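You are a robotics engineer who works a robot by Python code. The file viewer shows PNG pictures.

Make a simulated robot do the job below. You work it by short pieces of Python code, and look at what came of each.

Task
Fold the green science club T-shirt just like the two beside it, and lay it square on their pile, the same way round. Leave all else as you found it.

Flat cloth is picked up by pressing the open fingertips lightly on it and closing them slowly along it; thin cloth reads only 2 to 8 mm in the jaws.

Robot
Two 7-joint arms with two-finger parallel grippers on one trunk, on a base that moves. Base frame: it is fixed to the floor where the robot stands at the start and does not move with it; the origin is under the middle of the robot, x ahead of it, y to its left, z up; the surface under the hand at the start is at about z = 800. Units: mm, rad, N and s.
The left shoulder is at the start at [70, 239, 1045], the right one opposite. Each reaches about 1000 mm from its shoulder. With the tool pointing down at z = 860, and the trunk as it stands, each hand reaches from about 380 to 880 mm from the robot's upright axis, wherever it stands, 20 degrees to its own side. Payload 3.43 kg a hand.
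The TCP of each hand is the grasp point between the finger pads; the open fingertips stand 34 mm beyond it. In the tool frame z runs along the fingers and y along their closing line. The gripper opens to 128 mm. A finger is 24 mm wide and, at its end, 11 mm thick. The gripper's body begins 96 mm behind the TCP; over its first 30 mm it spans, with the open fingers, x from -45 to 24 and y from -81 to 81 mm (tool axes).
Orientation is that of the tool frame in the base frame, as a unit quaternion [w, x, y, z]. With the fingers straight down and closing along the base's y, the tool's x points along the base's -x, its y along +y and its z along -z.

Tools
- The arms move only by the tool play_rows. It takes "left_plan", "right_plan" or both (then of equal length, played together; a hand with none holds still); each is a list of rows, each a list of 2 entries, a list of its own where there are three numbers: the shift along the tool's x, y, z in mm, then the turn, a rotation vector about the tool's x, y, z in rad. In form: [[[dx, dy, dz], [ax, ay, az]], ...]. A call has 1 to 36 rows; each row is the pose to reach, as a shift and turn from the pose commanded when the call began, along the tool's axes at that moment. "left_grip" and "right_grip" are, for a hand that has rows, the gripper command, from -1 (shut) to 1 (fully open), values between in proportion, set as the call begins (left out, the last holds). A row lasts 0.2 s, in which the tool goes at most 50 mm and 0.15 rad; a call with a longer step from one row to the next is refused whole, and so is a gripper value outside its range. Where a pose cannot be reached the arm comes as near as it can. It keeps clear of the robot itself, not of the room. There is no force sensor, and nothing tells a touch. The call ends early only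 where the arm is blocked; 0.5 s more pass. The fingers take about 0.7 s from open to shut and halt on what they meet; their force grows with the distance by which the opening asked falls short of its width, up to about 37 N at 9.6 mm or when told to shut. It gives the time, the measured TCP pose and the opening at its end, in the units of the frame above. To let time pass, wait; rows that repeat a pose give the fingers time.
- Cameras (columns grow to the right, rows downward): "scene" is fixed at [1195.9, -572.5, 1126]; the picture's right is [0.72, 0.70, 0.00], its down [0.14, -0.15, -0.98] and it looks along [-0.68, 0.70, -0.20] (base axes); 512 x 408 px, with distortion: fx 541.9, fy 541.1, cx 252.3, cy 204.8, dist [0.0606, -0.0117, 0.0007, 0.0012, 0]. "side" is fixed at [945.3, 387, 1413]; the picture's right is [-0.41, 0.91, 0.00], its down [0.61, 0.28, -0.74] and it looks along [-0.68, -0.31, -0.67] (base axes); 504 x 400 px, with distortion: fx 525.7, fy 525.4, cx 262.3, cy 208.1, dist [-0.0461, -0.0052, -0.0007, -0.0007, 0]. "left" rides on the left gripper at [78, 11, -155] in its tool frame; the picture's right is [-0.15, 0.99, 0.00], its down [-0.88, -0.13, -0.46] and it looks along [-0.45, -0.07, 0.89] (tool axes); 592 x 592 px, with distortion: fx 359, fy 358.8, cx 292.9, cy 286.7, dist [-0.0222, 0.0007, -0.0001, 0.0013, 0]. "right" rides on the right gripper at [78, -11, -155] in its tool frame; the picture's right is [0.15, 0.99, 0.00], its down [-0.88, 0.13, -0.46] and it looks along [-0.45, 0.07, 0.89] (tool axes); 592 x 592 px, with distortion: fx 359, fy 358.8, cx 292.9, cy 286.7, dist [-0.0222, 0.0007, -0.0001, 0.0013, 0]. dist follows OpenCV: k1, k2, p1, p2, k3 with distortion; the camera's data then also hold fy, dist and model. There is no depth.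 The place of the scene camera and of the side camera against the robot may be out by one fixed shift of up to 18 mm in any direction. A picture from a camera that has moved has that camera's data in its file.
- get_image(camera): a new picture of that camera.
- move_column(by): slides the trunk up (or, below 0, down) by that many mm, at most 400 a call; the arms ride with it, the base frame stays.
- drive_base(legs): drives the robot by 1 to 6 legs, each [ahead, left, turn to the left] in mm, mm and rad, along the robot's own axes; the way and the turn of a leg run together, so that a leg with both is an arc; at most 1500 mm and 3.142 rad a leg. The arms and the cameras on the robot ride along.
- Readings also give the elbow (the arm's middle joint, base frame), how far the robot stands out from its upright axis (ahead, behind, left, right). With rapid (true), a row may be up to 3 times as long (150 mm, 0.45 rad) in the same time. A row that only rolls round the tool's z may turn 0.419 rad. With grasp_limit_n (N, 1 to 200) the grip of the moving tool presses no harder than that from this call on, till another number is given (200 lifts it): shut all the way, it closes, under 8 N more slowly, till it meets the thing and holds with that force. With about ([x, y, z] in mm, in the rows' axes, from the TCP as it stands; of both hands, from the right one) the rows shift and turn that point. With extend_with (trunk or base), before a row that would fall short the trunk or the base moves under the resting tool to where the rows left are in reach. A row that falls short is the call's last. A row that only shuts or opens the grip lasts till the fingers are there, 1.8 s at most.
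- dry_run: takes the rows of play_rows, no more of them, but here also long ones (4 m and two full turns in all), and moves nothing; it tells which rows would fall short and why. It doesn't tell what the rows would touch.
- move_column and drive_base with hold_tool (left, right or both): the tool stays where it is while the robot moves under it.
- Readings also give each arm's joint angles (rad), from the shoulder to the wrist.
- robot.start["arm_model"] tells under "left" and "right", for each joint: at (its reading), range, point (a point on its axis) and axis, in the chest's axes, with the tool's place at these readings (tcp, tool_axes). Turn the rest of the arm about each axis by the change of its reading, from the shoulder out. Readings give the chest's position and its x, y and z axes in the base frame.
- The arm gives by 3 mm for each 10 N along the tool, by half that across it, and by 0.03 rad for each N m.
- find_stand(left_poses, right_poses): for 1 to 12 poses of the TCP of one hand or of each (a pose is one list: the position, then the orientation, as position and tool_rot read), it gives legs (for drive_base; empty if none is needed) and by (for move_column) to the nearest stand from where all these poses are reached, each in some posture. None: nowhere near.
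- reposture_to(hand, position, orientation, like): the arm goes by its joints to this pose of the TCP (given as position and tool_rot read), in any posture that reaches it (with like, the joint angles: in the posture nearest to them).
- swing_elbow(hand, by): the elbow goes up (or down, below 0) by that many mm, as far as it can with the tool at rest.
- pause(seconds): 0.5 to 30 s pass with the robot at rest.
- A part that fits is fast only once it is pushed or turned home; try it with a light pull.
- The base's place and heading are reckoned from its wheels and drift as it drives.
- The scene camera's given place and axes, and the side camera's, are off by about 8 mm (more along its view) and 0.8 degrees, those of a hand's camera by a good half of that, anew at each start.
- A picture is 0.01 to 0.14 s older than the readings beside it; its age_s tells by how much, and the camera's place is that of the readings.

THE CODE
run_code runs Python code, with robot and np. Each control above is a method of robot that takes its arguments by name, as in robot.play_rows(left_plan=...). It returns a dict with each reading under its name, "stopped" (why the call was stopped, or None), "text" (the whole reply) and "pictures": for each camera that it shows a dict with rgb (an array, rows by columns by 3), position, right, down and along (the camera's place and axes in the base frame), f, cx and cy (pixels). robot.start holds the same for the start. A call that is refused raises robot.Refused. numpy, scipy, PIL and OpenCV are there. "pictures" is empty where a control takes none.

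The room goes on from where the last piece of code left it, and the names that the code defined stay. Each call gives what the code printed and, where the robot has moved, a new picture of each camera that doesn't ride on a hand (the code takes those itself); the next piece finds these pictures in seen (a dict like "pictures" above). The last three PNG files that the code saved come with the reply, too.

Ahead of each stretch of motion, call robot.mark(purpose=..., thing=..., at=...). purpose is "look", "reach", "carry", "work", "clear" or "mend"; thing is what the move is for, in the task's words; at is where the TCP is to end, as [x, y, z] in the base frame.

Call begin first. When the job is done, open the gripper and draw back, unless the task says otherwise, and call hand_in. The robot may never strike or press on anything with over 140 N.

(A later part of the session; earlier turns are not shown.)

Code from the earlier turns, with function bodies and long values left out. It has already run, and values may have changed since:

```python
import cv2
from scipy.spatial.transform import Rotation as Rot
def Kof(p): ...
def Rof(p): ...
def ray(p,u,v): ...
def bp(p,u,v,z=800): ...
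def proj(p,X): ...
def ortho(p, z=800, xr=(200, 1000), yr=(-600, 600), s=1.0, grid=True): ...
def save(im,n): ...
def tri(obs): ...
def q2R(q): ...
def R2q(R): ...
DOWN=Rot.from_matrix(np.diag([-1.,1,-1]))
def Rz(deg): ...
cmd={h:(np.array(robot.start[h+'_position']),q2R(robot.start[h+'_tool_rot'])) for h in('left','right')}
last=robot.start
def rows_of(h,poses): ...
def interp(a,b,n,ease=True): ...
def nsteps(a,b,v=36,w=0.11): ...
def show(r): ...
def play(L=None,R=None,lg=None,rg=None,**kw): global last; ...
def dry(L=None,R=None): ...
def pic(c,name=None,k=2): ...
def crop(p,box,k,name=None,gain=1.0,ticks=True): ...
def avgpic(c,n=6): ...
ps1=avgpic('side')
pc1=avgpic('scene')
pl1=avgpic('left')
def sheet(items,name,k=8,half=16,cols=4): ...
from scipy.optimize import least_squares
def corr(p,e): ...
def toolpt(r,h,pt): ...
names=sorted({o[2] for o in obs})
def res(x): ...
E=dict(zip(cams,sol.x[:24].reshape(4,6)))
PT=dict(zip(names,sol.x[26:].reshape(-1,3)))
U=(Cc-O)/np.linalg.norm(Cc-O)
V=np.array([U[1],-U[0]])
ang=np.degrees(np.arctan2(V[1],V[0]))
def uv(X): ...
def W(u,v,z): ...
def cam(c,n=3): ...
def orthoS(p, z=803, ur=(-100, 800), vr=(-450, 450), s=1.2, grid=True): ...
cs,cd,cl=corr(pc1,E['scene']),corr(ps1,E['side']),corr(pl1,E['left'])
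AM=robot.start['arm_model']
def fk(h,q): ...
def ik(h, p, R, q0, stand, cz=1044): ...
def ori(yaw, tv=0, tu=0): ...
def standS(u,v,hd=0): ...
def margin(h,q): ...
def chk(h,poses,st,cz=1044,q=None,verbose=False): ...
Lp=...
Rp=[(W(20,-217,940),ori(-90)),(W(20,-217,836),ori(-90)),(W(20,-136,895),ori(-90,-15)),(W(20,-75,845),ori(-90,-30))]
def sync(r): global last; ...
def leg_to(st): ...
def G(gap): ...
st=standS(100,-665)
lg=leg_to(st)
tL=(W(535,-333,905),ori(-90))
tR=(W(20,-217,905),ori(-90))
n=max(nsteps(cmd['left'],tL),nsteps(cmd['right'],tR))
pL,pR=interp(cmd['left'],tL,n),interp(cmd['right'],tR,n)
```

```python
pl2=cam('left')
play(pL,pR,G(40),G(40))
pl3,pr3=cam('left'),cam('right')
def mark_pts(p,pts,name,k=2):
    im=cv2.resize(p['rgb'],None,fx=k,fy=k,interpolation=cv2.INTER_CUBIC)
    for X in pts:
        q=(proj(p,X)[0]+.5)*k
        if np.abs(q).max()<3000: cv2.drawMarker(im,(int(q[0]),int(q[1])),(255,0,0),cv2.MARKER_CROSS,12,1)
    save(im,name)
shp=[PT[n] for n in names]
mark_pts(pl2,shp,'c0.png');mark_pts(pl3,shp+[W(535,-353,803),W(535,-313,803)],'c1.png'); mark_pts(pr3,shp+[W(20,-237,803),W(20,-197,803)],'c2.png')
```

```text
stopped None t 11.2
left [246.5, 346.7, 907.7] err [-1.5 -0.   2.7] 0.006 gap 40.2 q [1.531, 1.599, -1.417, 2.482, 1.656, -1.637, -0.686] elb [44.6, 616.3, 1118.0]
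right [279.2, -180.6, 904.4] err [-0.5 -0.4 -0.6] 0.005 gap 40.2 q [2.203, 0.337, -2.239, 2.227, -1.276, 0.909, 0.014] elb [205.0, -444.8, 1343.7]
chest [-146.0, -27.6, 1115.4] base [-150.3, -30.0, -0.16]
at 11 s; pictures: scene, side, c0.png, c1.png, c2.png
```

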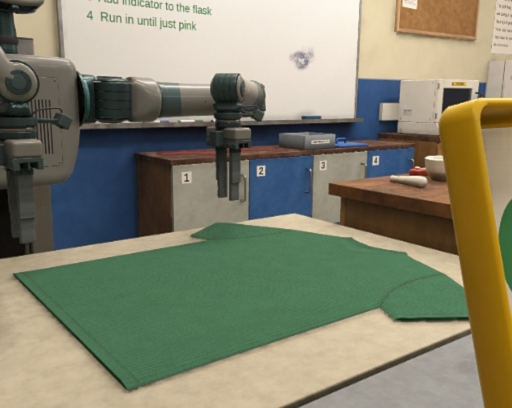

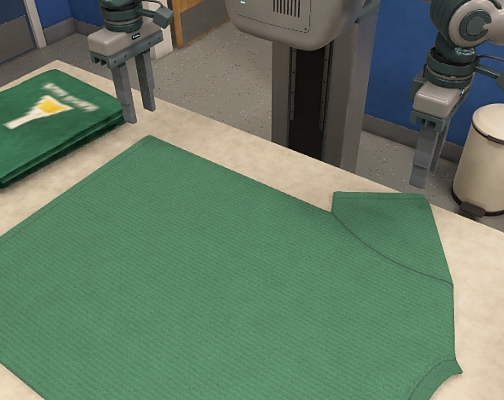

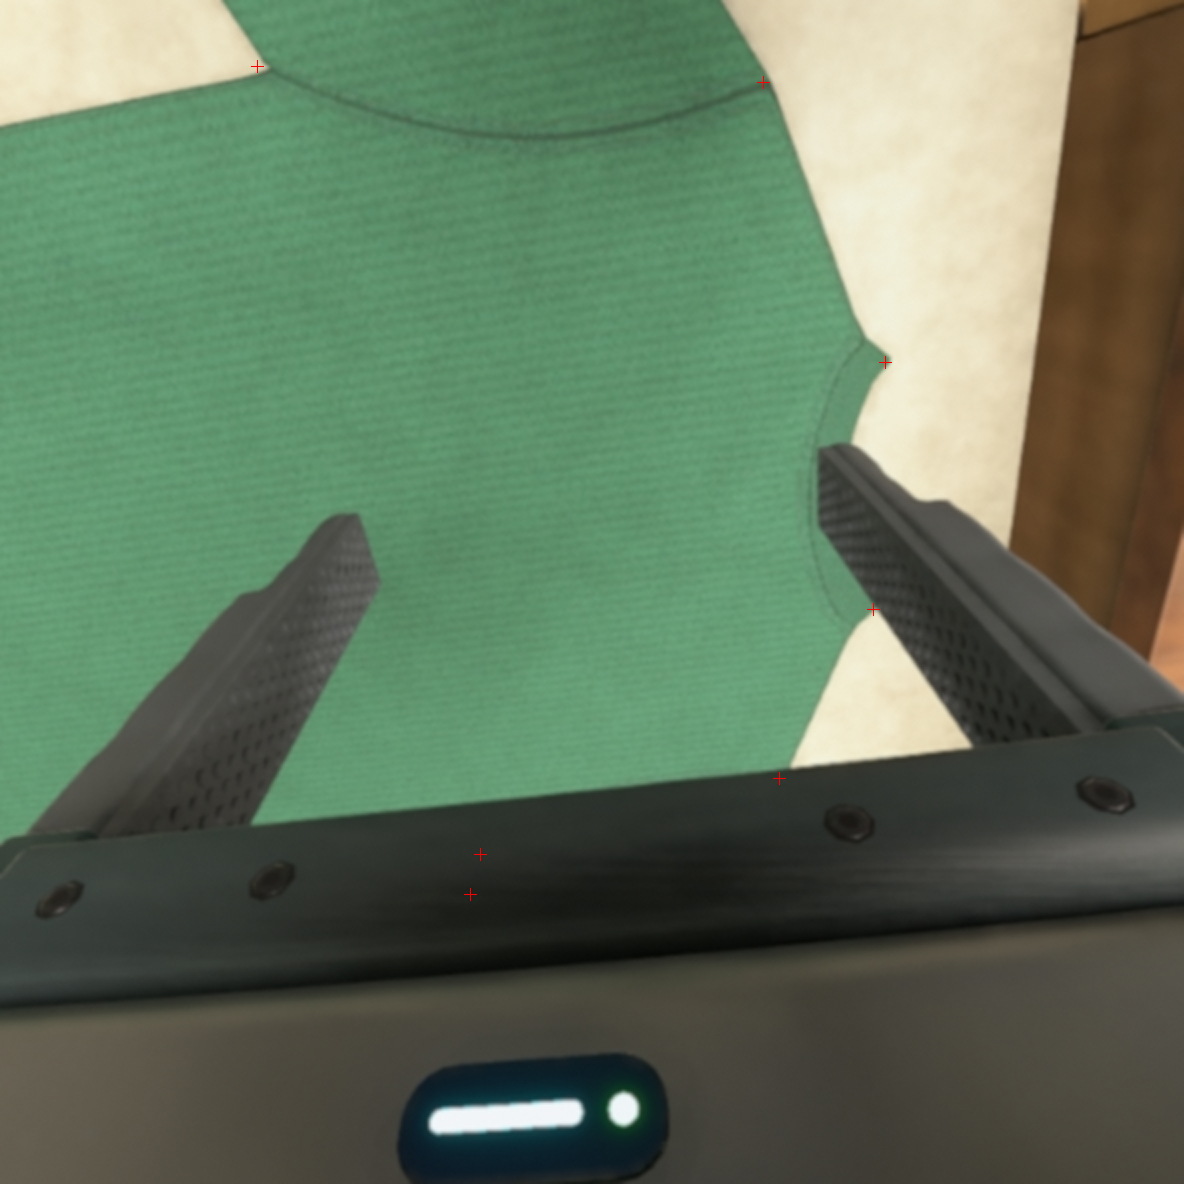

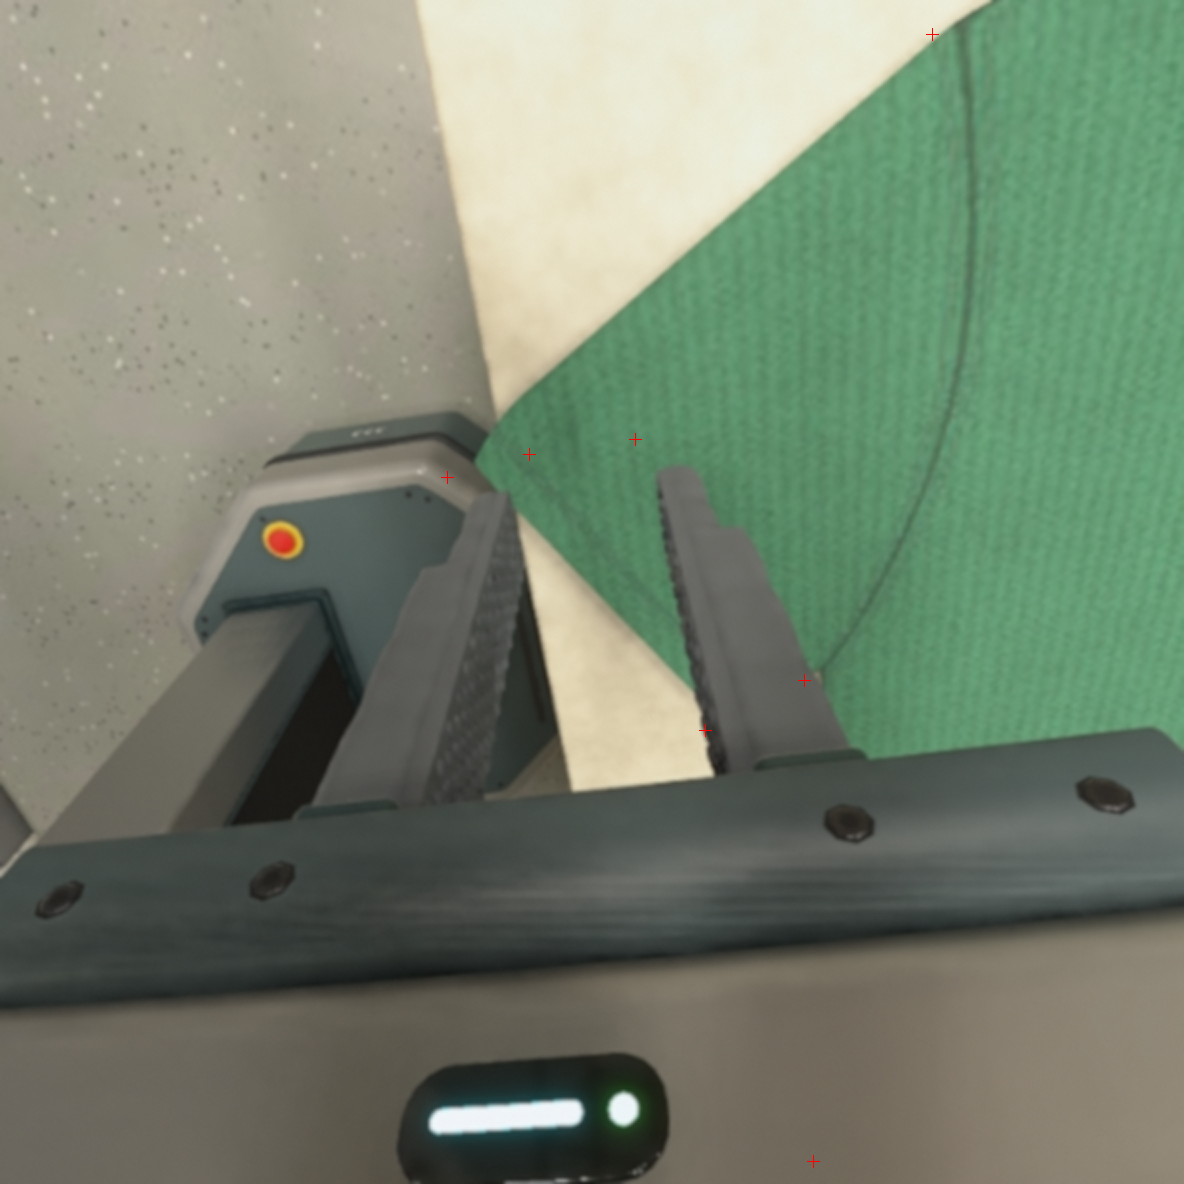

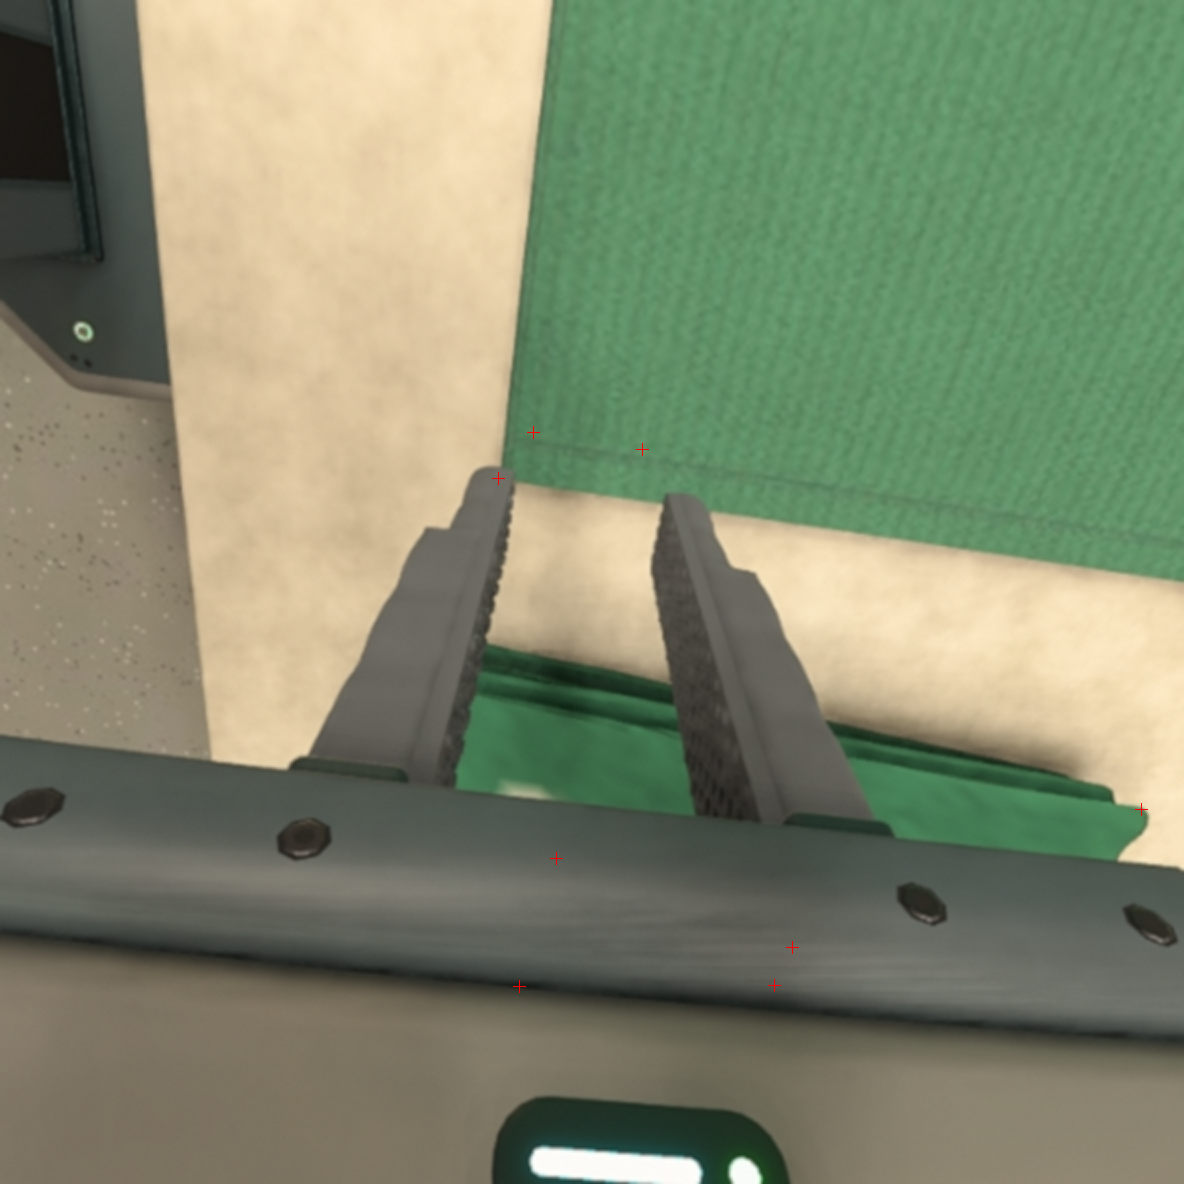

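```python
def go(tL=None,tR=None,lg=None,rg=None,v=36,w=0.11,n=None,**kw):
    if n is None: n=max([nsteps(cmd[h],t,v,w) for h,t in(('left',tL),('right',tR)) if t is not None])
    return play(interp(cmd['left'],tL,n) if tL is not None else None,interp(cmd['right'],tR,n) if tR is not None else None,lg,rg,**kw)
go((W(538,-331,838),ori(-90)),(W(20,-216,838),ori(-90)),v=18)
def two(name,k=1.5):
    global pL_,pR_
    pL_,pR_=cam('left',2),cam('right',2)
    save(cv2.resize(np.hstack([pL_['rgb'][:440],pR_['rgb'][:440]]),None,fx=k,fy=k,interpolation=cv2.INTER_CUBIC),name)
two('c1.png')
```

```text
stopped None t 12.5
left [246.9, 347.3, 839.6] err [-3.5 -2.   1.6] 0.006 gap 40.2 q [1.407, 1.6, -1.541, 2.471, 1.463, -1.482, -0.696] elb [43.3, 619.7, 1110.7]
right [280.3, -180.3, 838.0] err [-0.4  0.1  0. ] 0.006 gap 40.2 q [2.012, 0.349, -2.222, 2.222, -1.499, 0.946, 0.143] elb [241.8, -457.7, 1269.1]
chest [-145.1, -27.6, 1111.8] base [-150.3, -30.0, -0.16]
at 13 s; pictures: scene, side, c1.png
```

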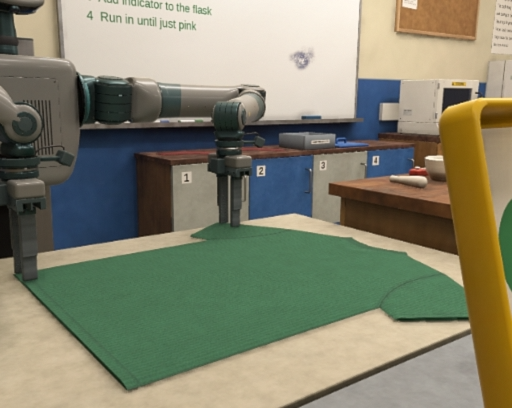

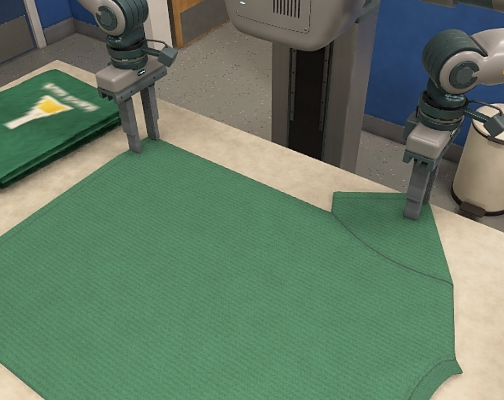

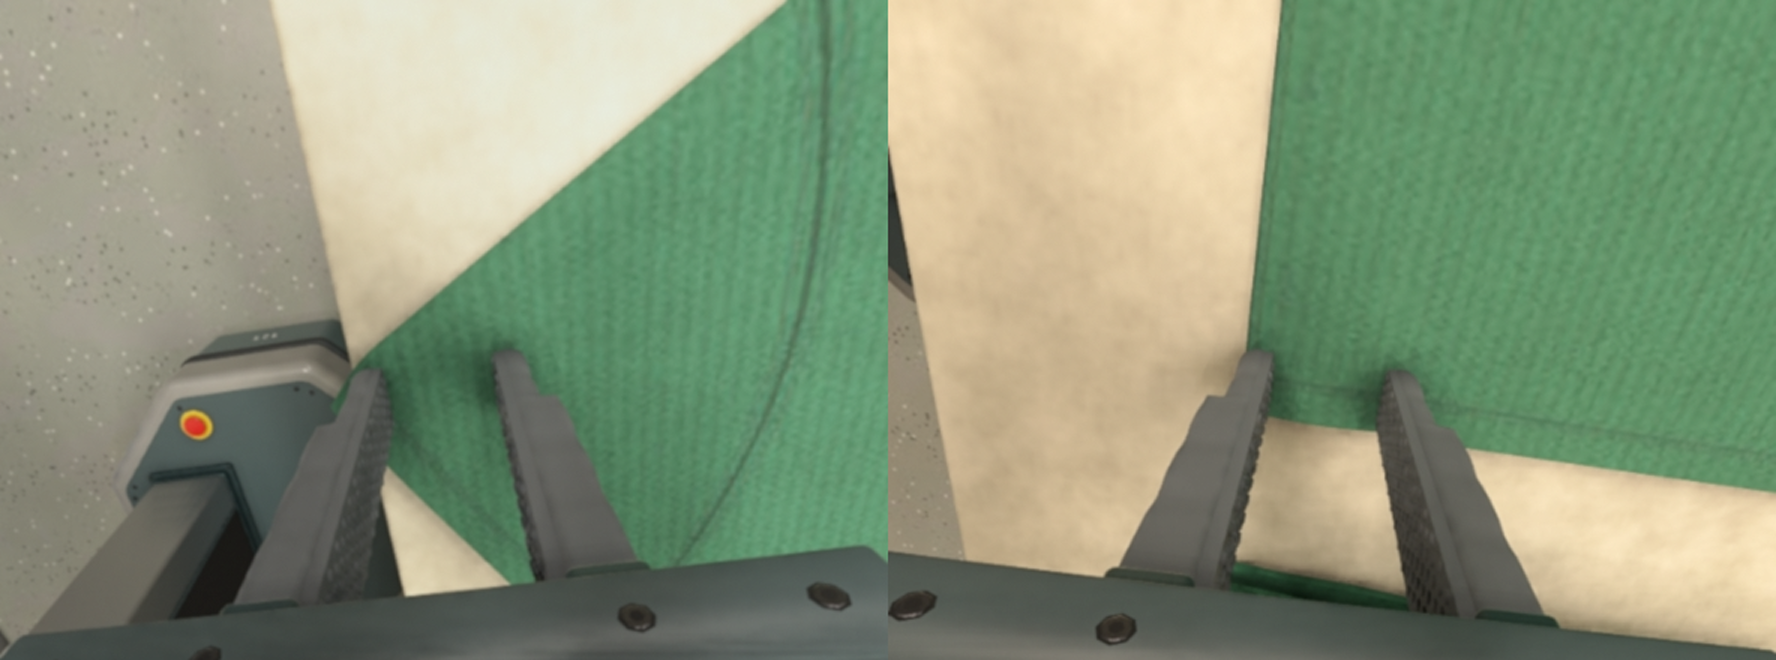

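```python
def rel(h,du=0,dv=0,dz=0): return (cmd[h][0]+np.r_[du*U+dv*V,dz],cmd[h][1])
go(rel('left',0,1,-6),rel('right',0,0,-5),n=2)
two('c1.png')
```

```text
stopped None t 13.3
left [249.5, 348.8, 835.3] err [-1.9 -0.4  3.3] 0.006 gap 40.2 q [1.396, 1.595, -1.546, 2.464, 1.452, -1.471, -0.696] elb [46.3, 617.5, 1109.7]
right [280.3, -183.3, 835.9] err [-0.4 -2.9  2.9] 0.005 gap 40.1 q [2.009, 0.347, -2.224, 2.22, -1.508, 0.946, 0.147] elb [241.3, -455.9, 1269.6]
chest [-146.4, -28.0, 1112.5] base [-150.4, -30.0, -0.16]
at 13 s; pictures: scene, side, c1.png
```

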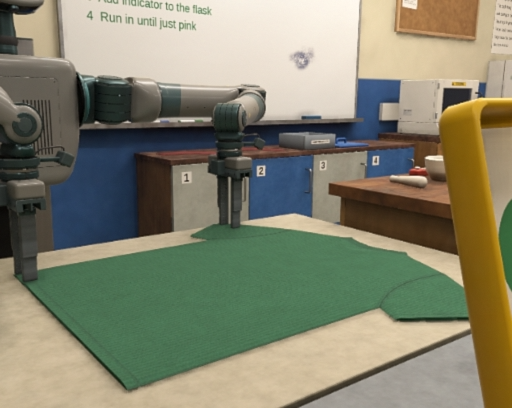

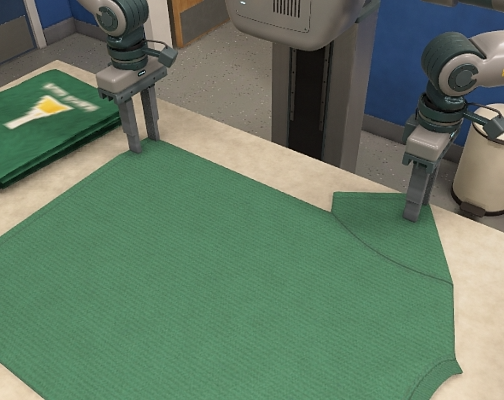

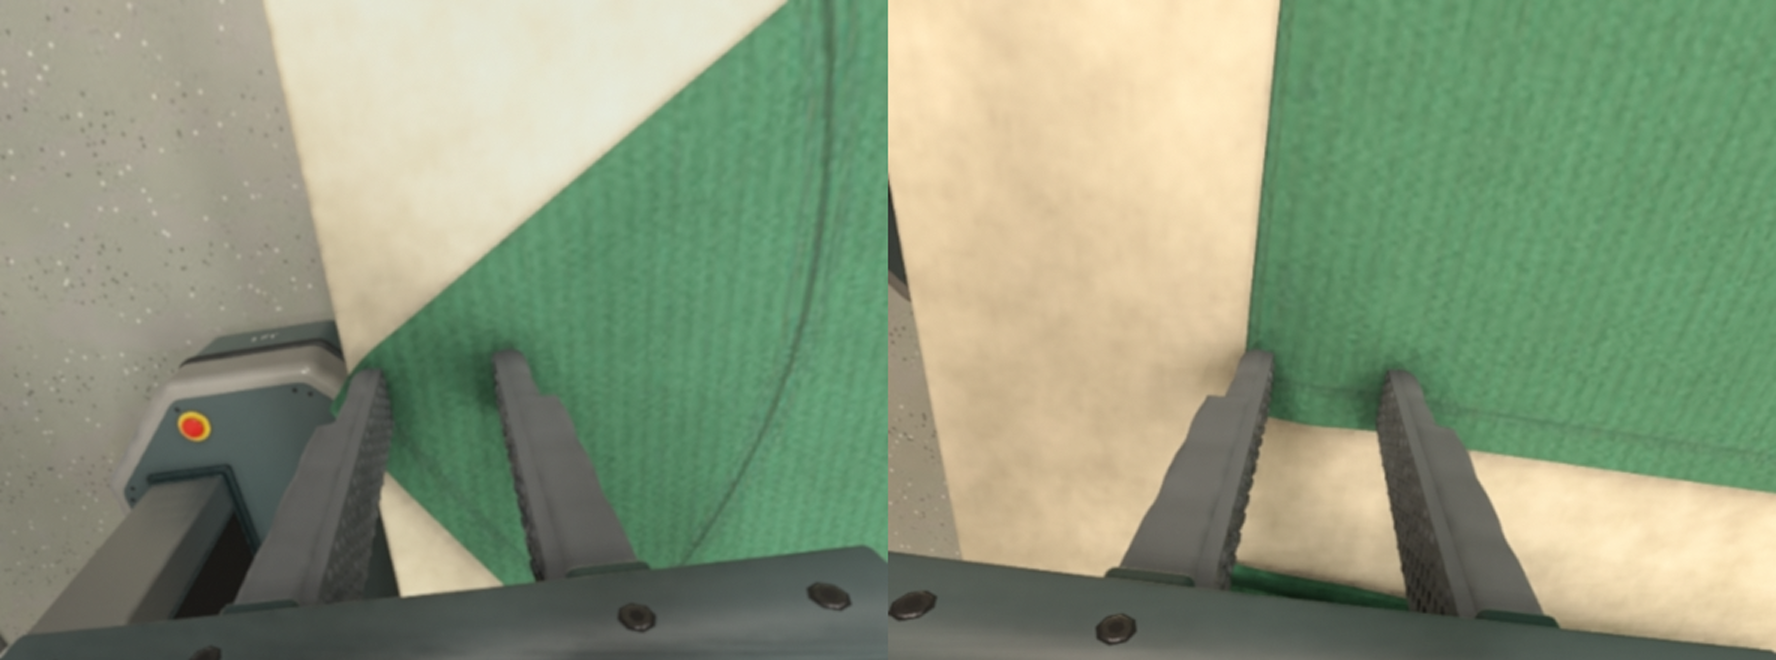

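```python
robot.mark(purpose='work',thing='near side of the green T-shirt',at=W(538,-314,836).tolist())
for g in (30,20,10):
    go(rel('left',0,4.5,0),rel('right',0,4.5,0),G(g),G(g),n=1)
go(rel('left',0,2,0),rel('right',0,2,0),-1,-1,n=2)
two('c1.png')
```

```text
stopped None t 14.1
left [252.4, 347.0, 834.8] err [-3.5 -1.5  2.8] 0.003 gap 30.0 q [1.396, 1.587, -1.543, 2.449, 1.461, -1.473, -0.709] elb [51.0, 617.0, 1110.1]
right [282.3, -181.6, 836.4] err [-2.8 -0.5  3.4] 0.006 gap 30.5 q [2.007, 0.346, -2.224, 2.21, -1.501, 0.949, 0.136] elb [241.0, -452.5, 1268.6]
chest [-146.8, -27.8, 1112.2] base [-150.4, -30.0, -0.16]
stopped None t 15.0
left [257.3, 347.6, 837.6] err [-3.  -0.1  5.6] 0.005 gap 20.0 q [1.396, 1.578, -1.539, 2.436, 1.464, -1.475, -0.712] elb [51.5, 615.5, 1110.5]
right [287.7, -181.9, 835.8] err [-1.9 -0.1  2.8] 0.01 gap 20.1 q [2.005, 0.346, -2.222, 2.196, -1.492, 0.953, 0.122] elb [239.7, -454.8, 1267.9]
chest [-146.7, -27.8, 1112.2] base [-150.3, -30.0, -0.16]
stopped None t 16.1
left [262.4, 347.5, 836.4] err [-2.3  0.5  4.4] 0.004 gap 10.2 q [1.396, 1.567, -1.538, 2.424, 1.468, -1.477, -0.714] elb [56.4, 612.6, 1106.8]
right [292.1, -182.6, 836.2] err [-1.9 -0.   3.2] 0.007 gap 10.4 q [2.0, 0.351, -2.218, 2.175, -1.475, 0.956, 0.091] elb [242.8, -456.5, 1266.7]
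chest [-146.9, -27.9, 1112.3] base [-150.3, -30.0, -0.16]
stopped None t 21.7
left [264.0, 347.0, 835.9] err [-2.7  0.3  3.9] 0.001 gap 4.2 q [1.396, 1.562, -1.536, 2.424, 1.461, -1.48, -0.709] elb [60.9, 614.5, 1105.5]
right [292.1, -183.9, 836.5] err [-3.9 -1.   3.5] 0.004 gap 4.1 q [2.0, 0.354, -2.22, 2.18, -1.487, 0.953, 0.098] elb [239.6, -456.3, 1263.7]
chest [-146.8, -27.8, 1112.2] base [-150.3, -30.0, -0.16]
at 22 s; pictures: scene, side, c1.png
```

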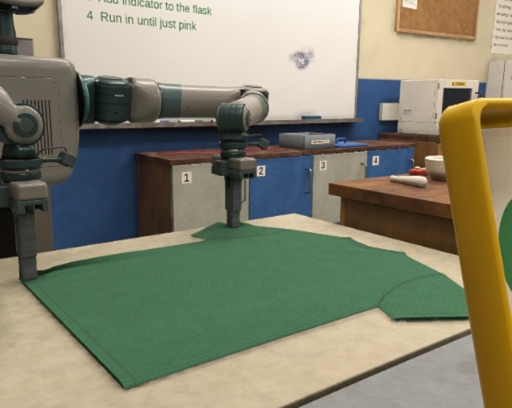

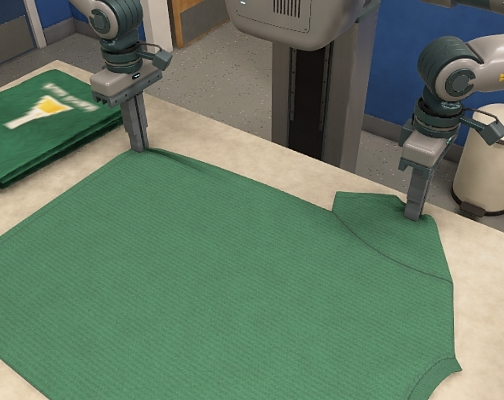

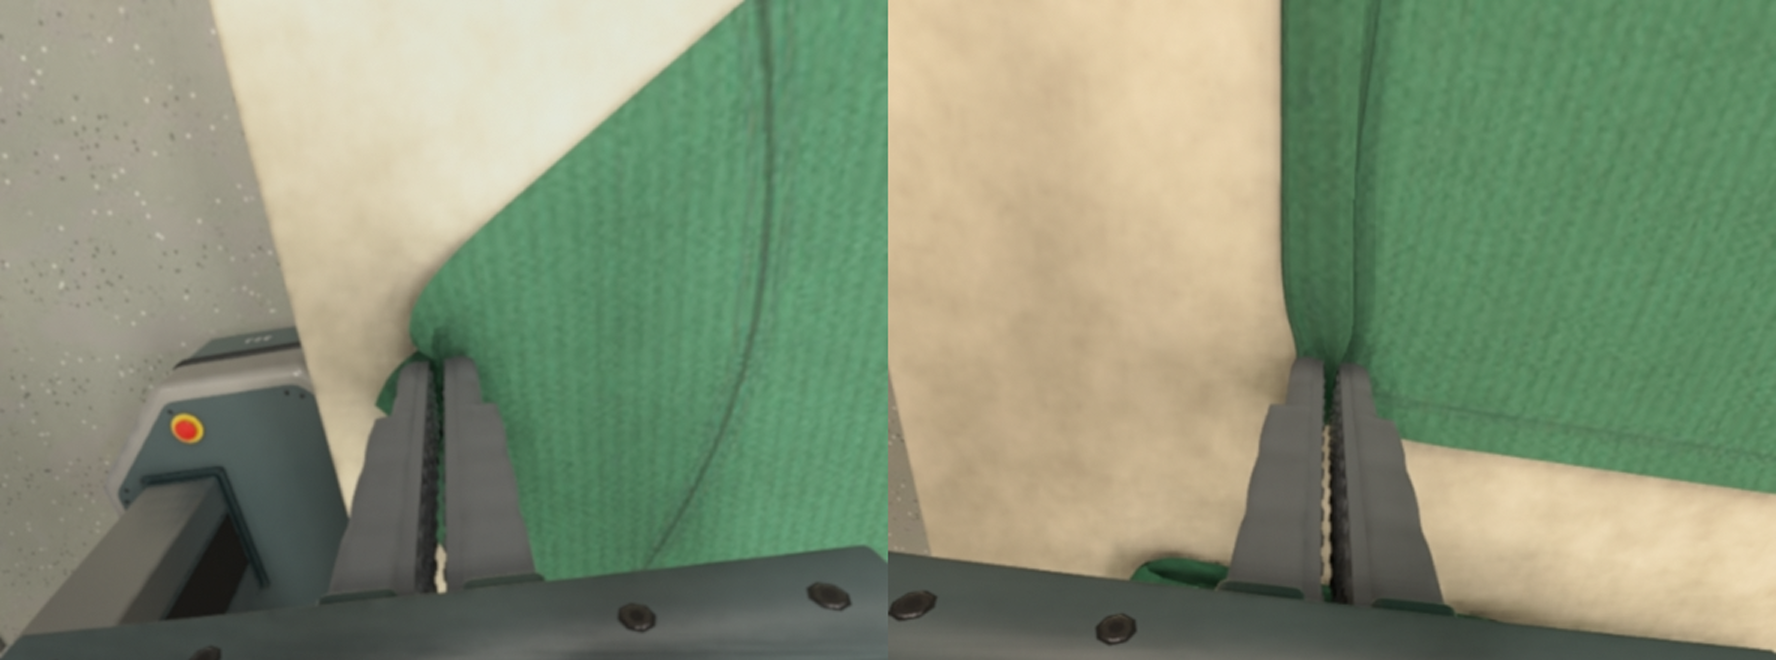

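```python
def tipP(u,v,z,R): return (W(u,v,z)-R.apply([0,0,34]),R)
def tip_now(h,r=None):
    X=toolpt(r or last,h,[0,0,34]); return np.r_[uv(X),X[2]].round(1)
def tip_cmd(h):
    X=cmd[h][0]+cmd[h][1].apply([0,0,34]); return np.r_[uv(X),X[2]].round(1)
print(tip_now('left'),tip_now('right'),tip_cmd('left'),tip_cmd('right'))
def arc(u0,u1,v0,v1,z0,z1,H,t0,t1,s,yaw=-90):
    th=np.pi*s; f=(1-np.cos(th))/2
    return tipP(u0+(u1-u0)*f,v0+(v1-v0)*f,z0+(z1-z0)*s+H*np.sin(th),ori(yaw,t0+(t1-t0)*s))
aL=lambda s: arc(538,538,-314,24,802,822,140,0,-26,s)
aR=lambda s: arc(20,20,-200,-88,802,820,48,0,-42,s)
ss=np.linspace(0,1,21)[1:]
d=dry([aL(s) for s in ss],[aR(s) for s in ss])
robot.mark(purpose='work',thing='near side of the green T-shirt',at=aL(1)[0].tolist())
play([aL(s) for s in ss[:11]],[aR(s) for s in ss[:11]])
two('c1.png')
```

```text
[ 537.9 -317.2  801.9] [  18.4 -204.1  802.5] [ 538.  -314.5  798. ] [  20.  -200.5  799. ]
every row is in reach
stopped None t 25.4
left [466.3, 313.7, 986.0] err [-2.1 -0.2  1.8] 0.004 gap 4.2 q [1.836, 1.028, -1.681, 1.611, 1.852, -1.888, -0.96] elb [251.5, 503.3, 1175.0]
right [372.5, -195.9, 888.2] err [-1.1 -0.4 -2.4] 0.006 gap 4.0 q [1.887, 0.347, -2.073, 1.614, -0.904, 1.374, -0.538] elb [256.7, -455.1, 1226.6]
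chest [-144.0, -27.9, 1113.4] base [-150.3, -30.0, -0.16]
at 26 s; pictures: scene, side, c1.png
```

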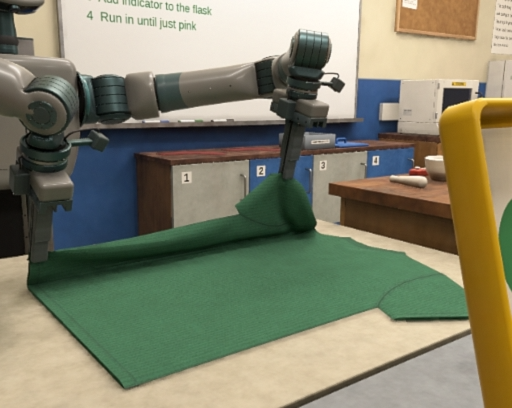

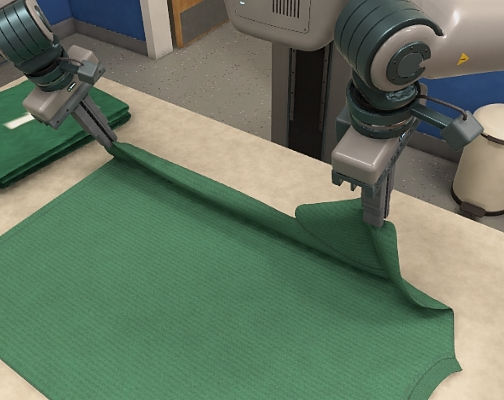

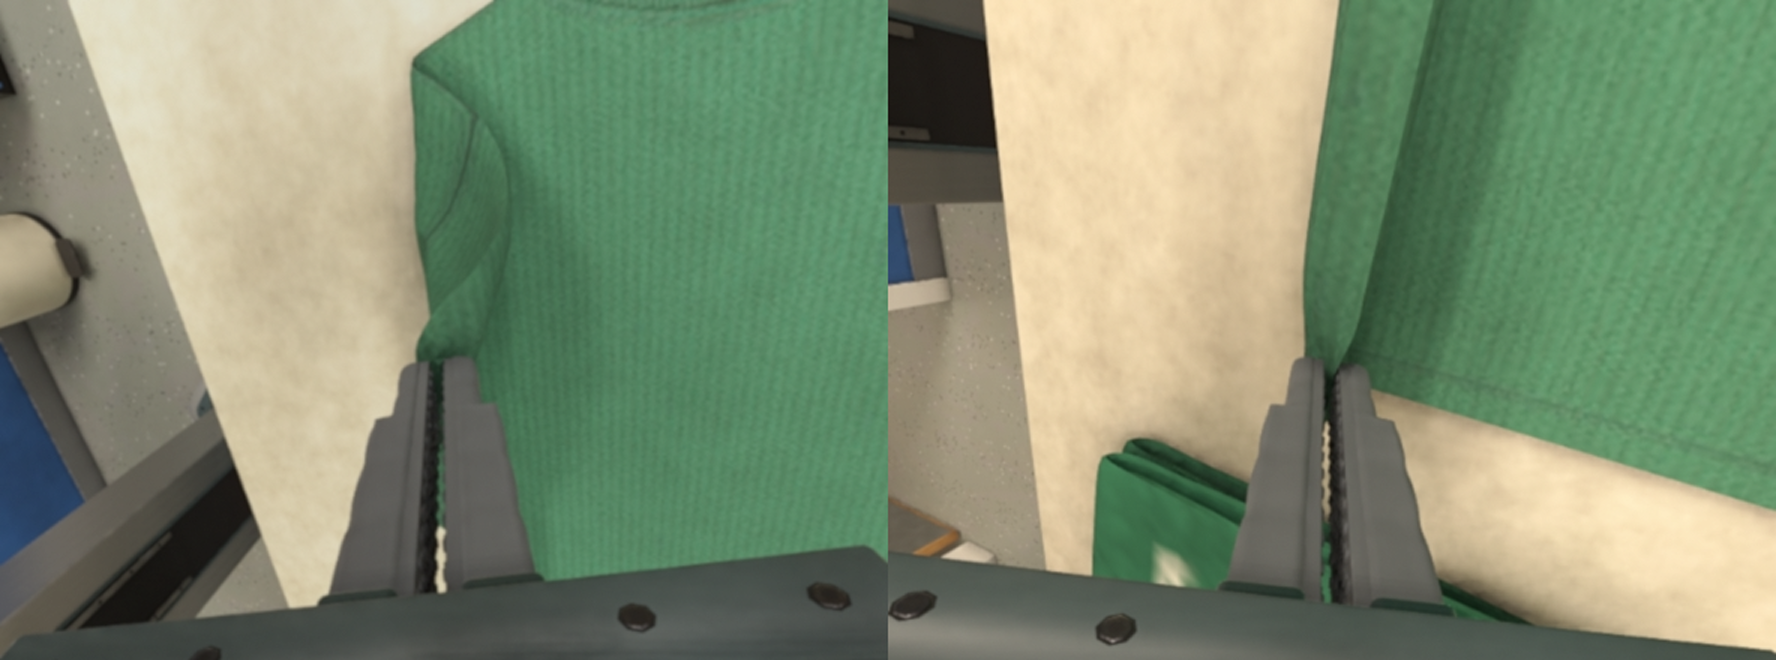

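```python
play([aL(s) for s in ss[11:]],[aR(s) for s in ss[11:]])
two('c1.png')
def views(z=806,ur=(-60,760),vr=(-320,320),s=1.4):
    global pS,pC
    pS,pC=cam('side'),cam('scene')
    save(orthoS(pS,z,ur,vr,s),'o1.png'); 
views()
crop(pC,(0,170,420,400),3,'c2.png',1.3)
```

```text
stopped None t 29.0
left [615.4, 289.6, 854.1] err [-0.1 -0.3  1.5] 0.004 gap 4.2 q [1.559, 0.452, -1.794, 0.456, 1.766, -1.911, -1.585] elb [376.7, 292.9, 1099.0]
right [428.6, -205.5, 844.0] err [-0.9 -0.9 -1.3] 0.006 gap 4.0 q [1.649, 0.173, -2.061, 1.011, -0.75, 1.759, -0.845] elb [300.3, -384.5, 1131.0]
chest [-142.1, -29.3, 1113.3] base [-150.3, -30.0, -0.16]
at 29 s; pictures: scene, side, c1.png, o1.png, c2.png
```

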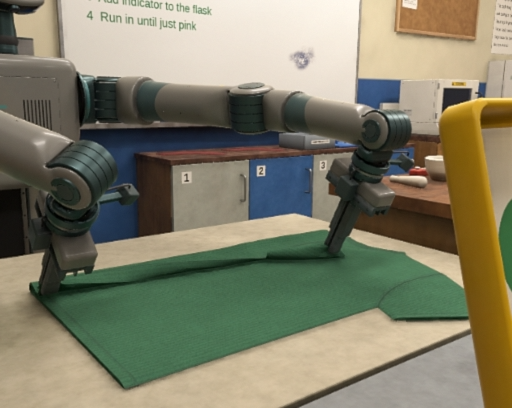

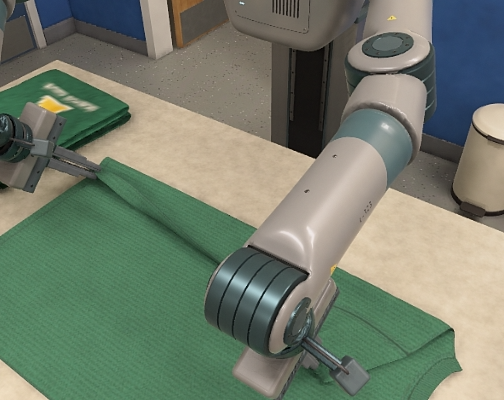

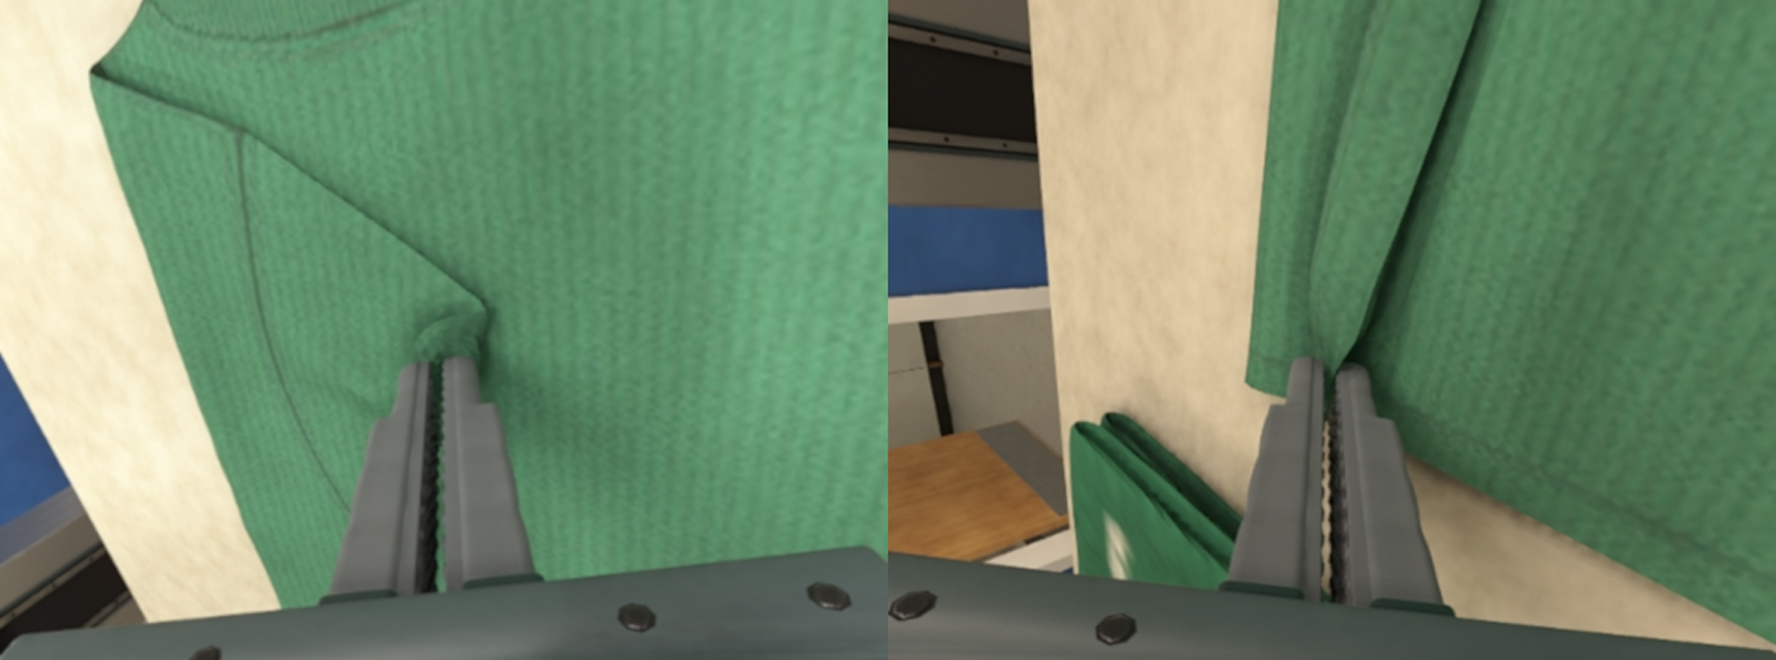

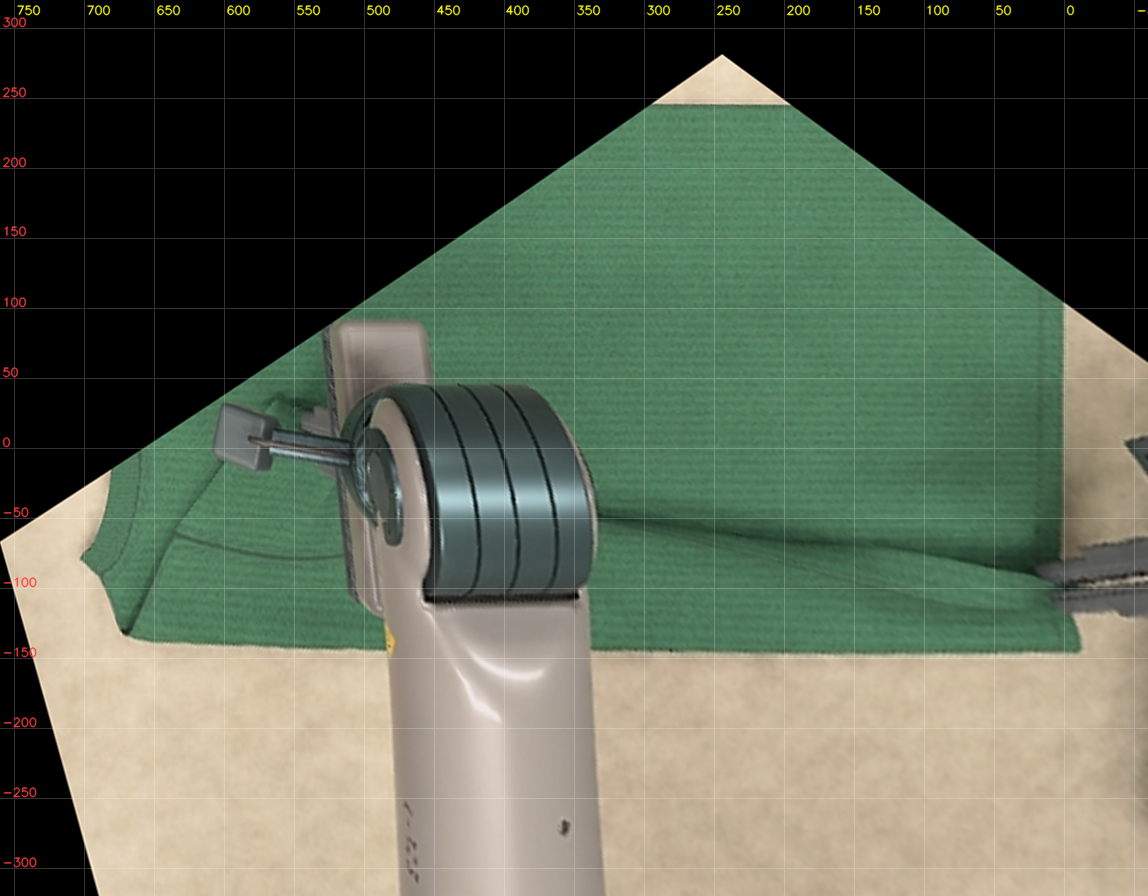

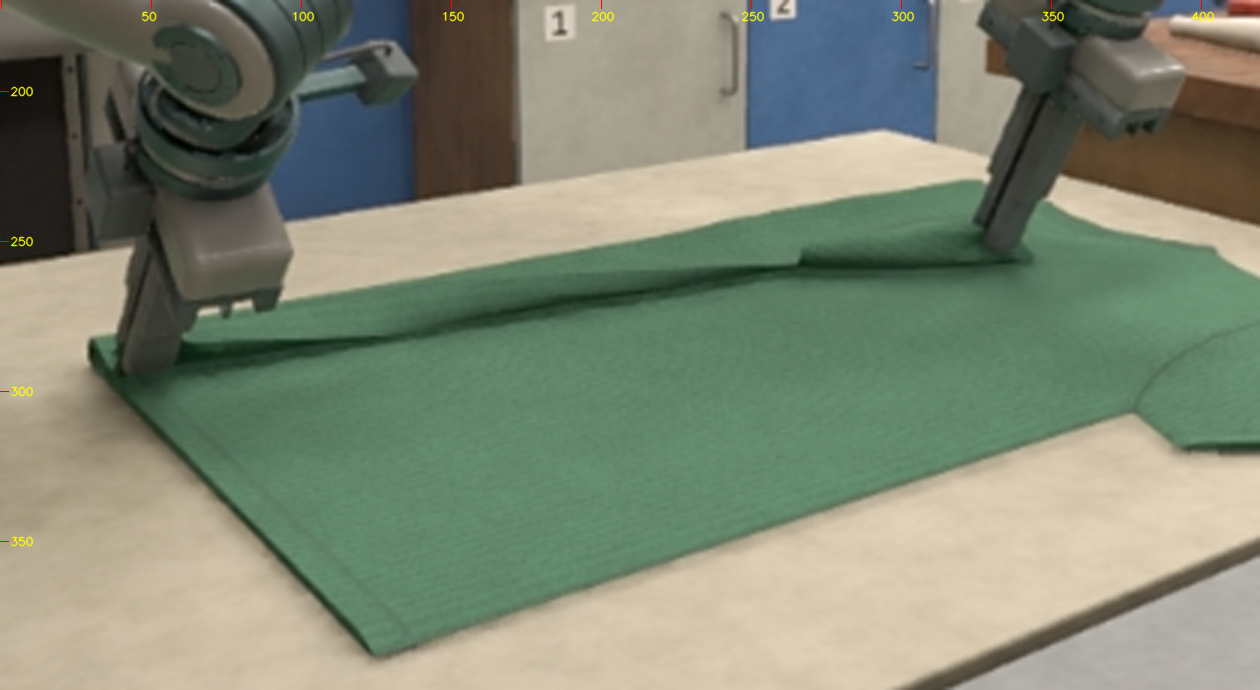

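```python
for (u,v) in [(241,250),(250,130),(259,20)]: print(uv(bp(pR_,u,v,812)).round(1))
for (u,v) in [(62,50),(120,230),(185,400)]: print(uv(bp(pL_,u,v,809)).round(1))
robot.mark(purpose='clear',thing='near side of the green T-shirt',at=W(538,70,900).tolist())
Ls=[tipP(538,24,824,ori(-90,-26)),tipP(538,26,825,ori(-90,-26)),tipP(538,42,826,ori(-90,-22)),tipP(538,60,830,ori(-90,-17)),tipP(538,76,845,ori(-90,-11)),tipP(538,84,875,ori(-90,-5)),tipP(538,88,905,ori(-90,0))]
Rs=[tipP(20,-88,824,ori(-90,-42)),tipP(20,-86,825,ori(-90,-42)),tipP(20,-70,826,ori(-90,-40)),tipP(20,-52,830,ori(-90,-36)),tipP(20,-36,845,ori(-90,-30)),tipP(20,-26,875,ori(-90,-23)),tipP(20,-20,905,ori(-90,-16))]
d=dry(Ls,Rs)
if 'every row' in d['text']:
    play(Ls,Rs,G(30),G(28))
    two('c1.png'); views(); crop(pC,(0,170,420,400),3,'c2.png',1.3)
```

```text
[   3.7 -139.7]
[  78.2 -141.2]
[ 131.1 -142. ]
[ 668.9 -121.2]
[ 549.  -129.1]
[ 370.  -128.7]
every row is in reach
stopped None t 31.8
left [662.7, 281.8, 940.1] err [-1.3 -0.2  1.1] 0.005 gap 30.1 q [1.747, 0.695, -1.749, 0.972, 1.719, -1.592, -1.312] elb [338.9, 390.9, 1167.0]
right [482.5, -215.7, 937.7] err [-0.9 -2.3  0. ] 0.006 gap 27.9 q [1.908, 0.248, -2.059, 1.244, -0.911, 1.504, -0.744] elb [269.4, -413.9, 1236.7]
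chest [-142.9, -28.1, 1111.8] base [-150.3, -30.0, -0.16]
at 32 s; pictures: scene, side, c1.png, o1.png, c2.png
```

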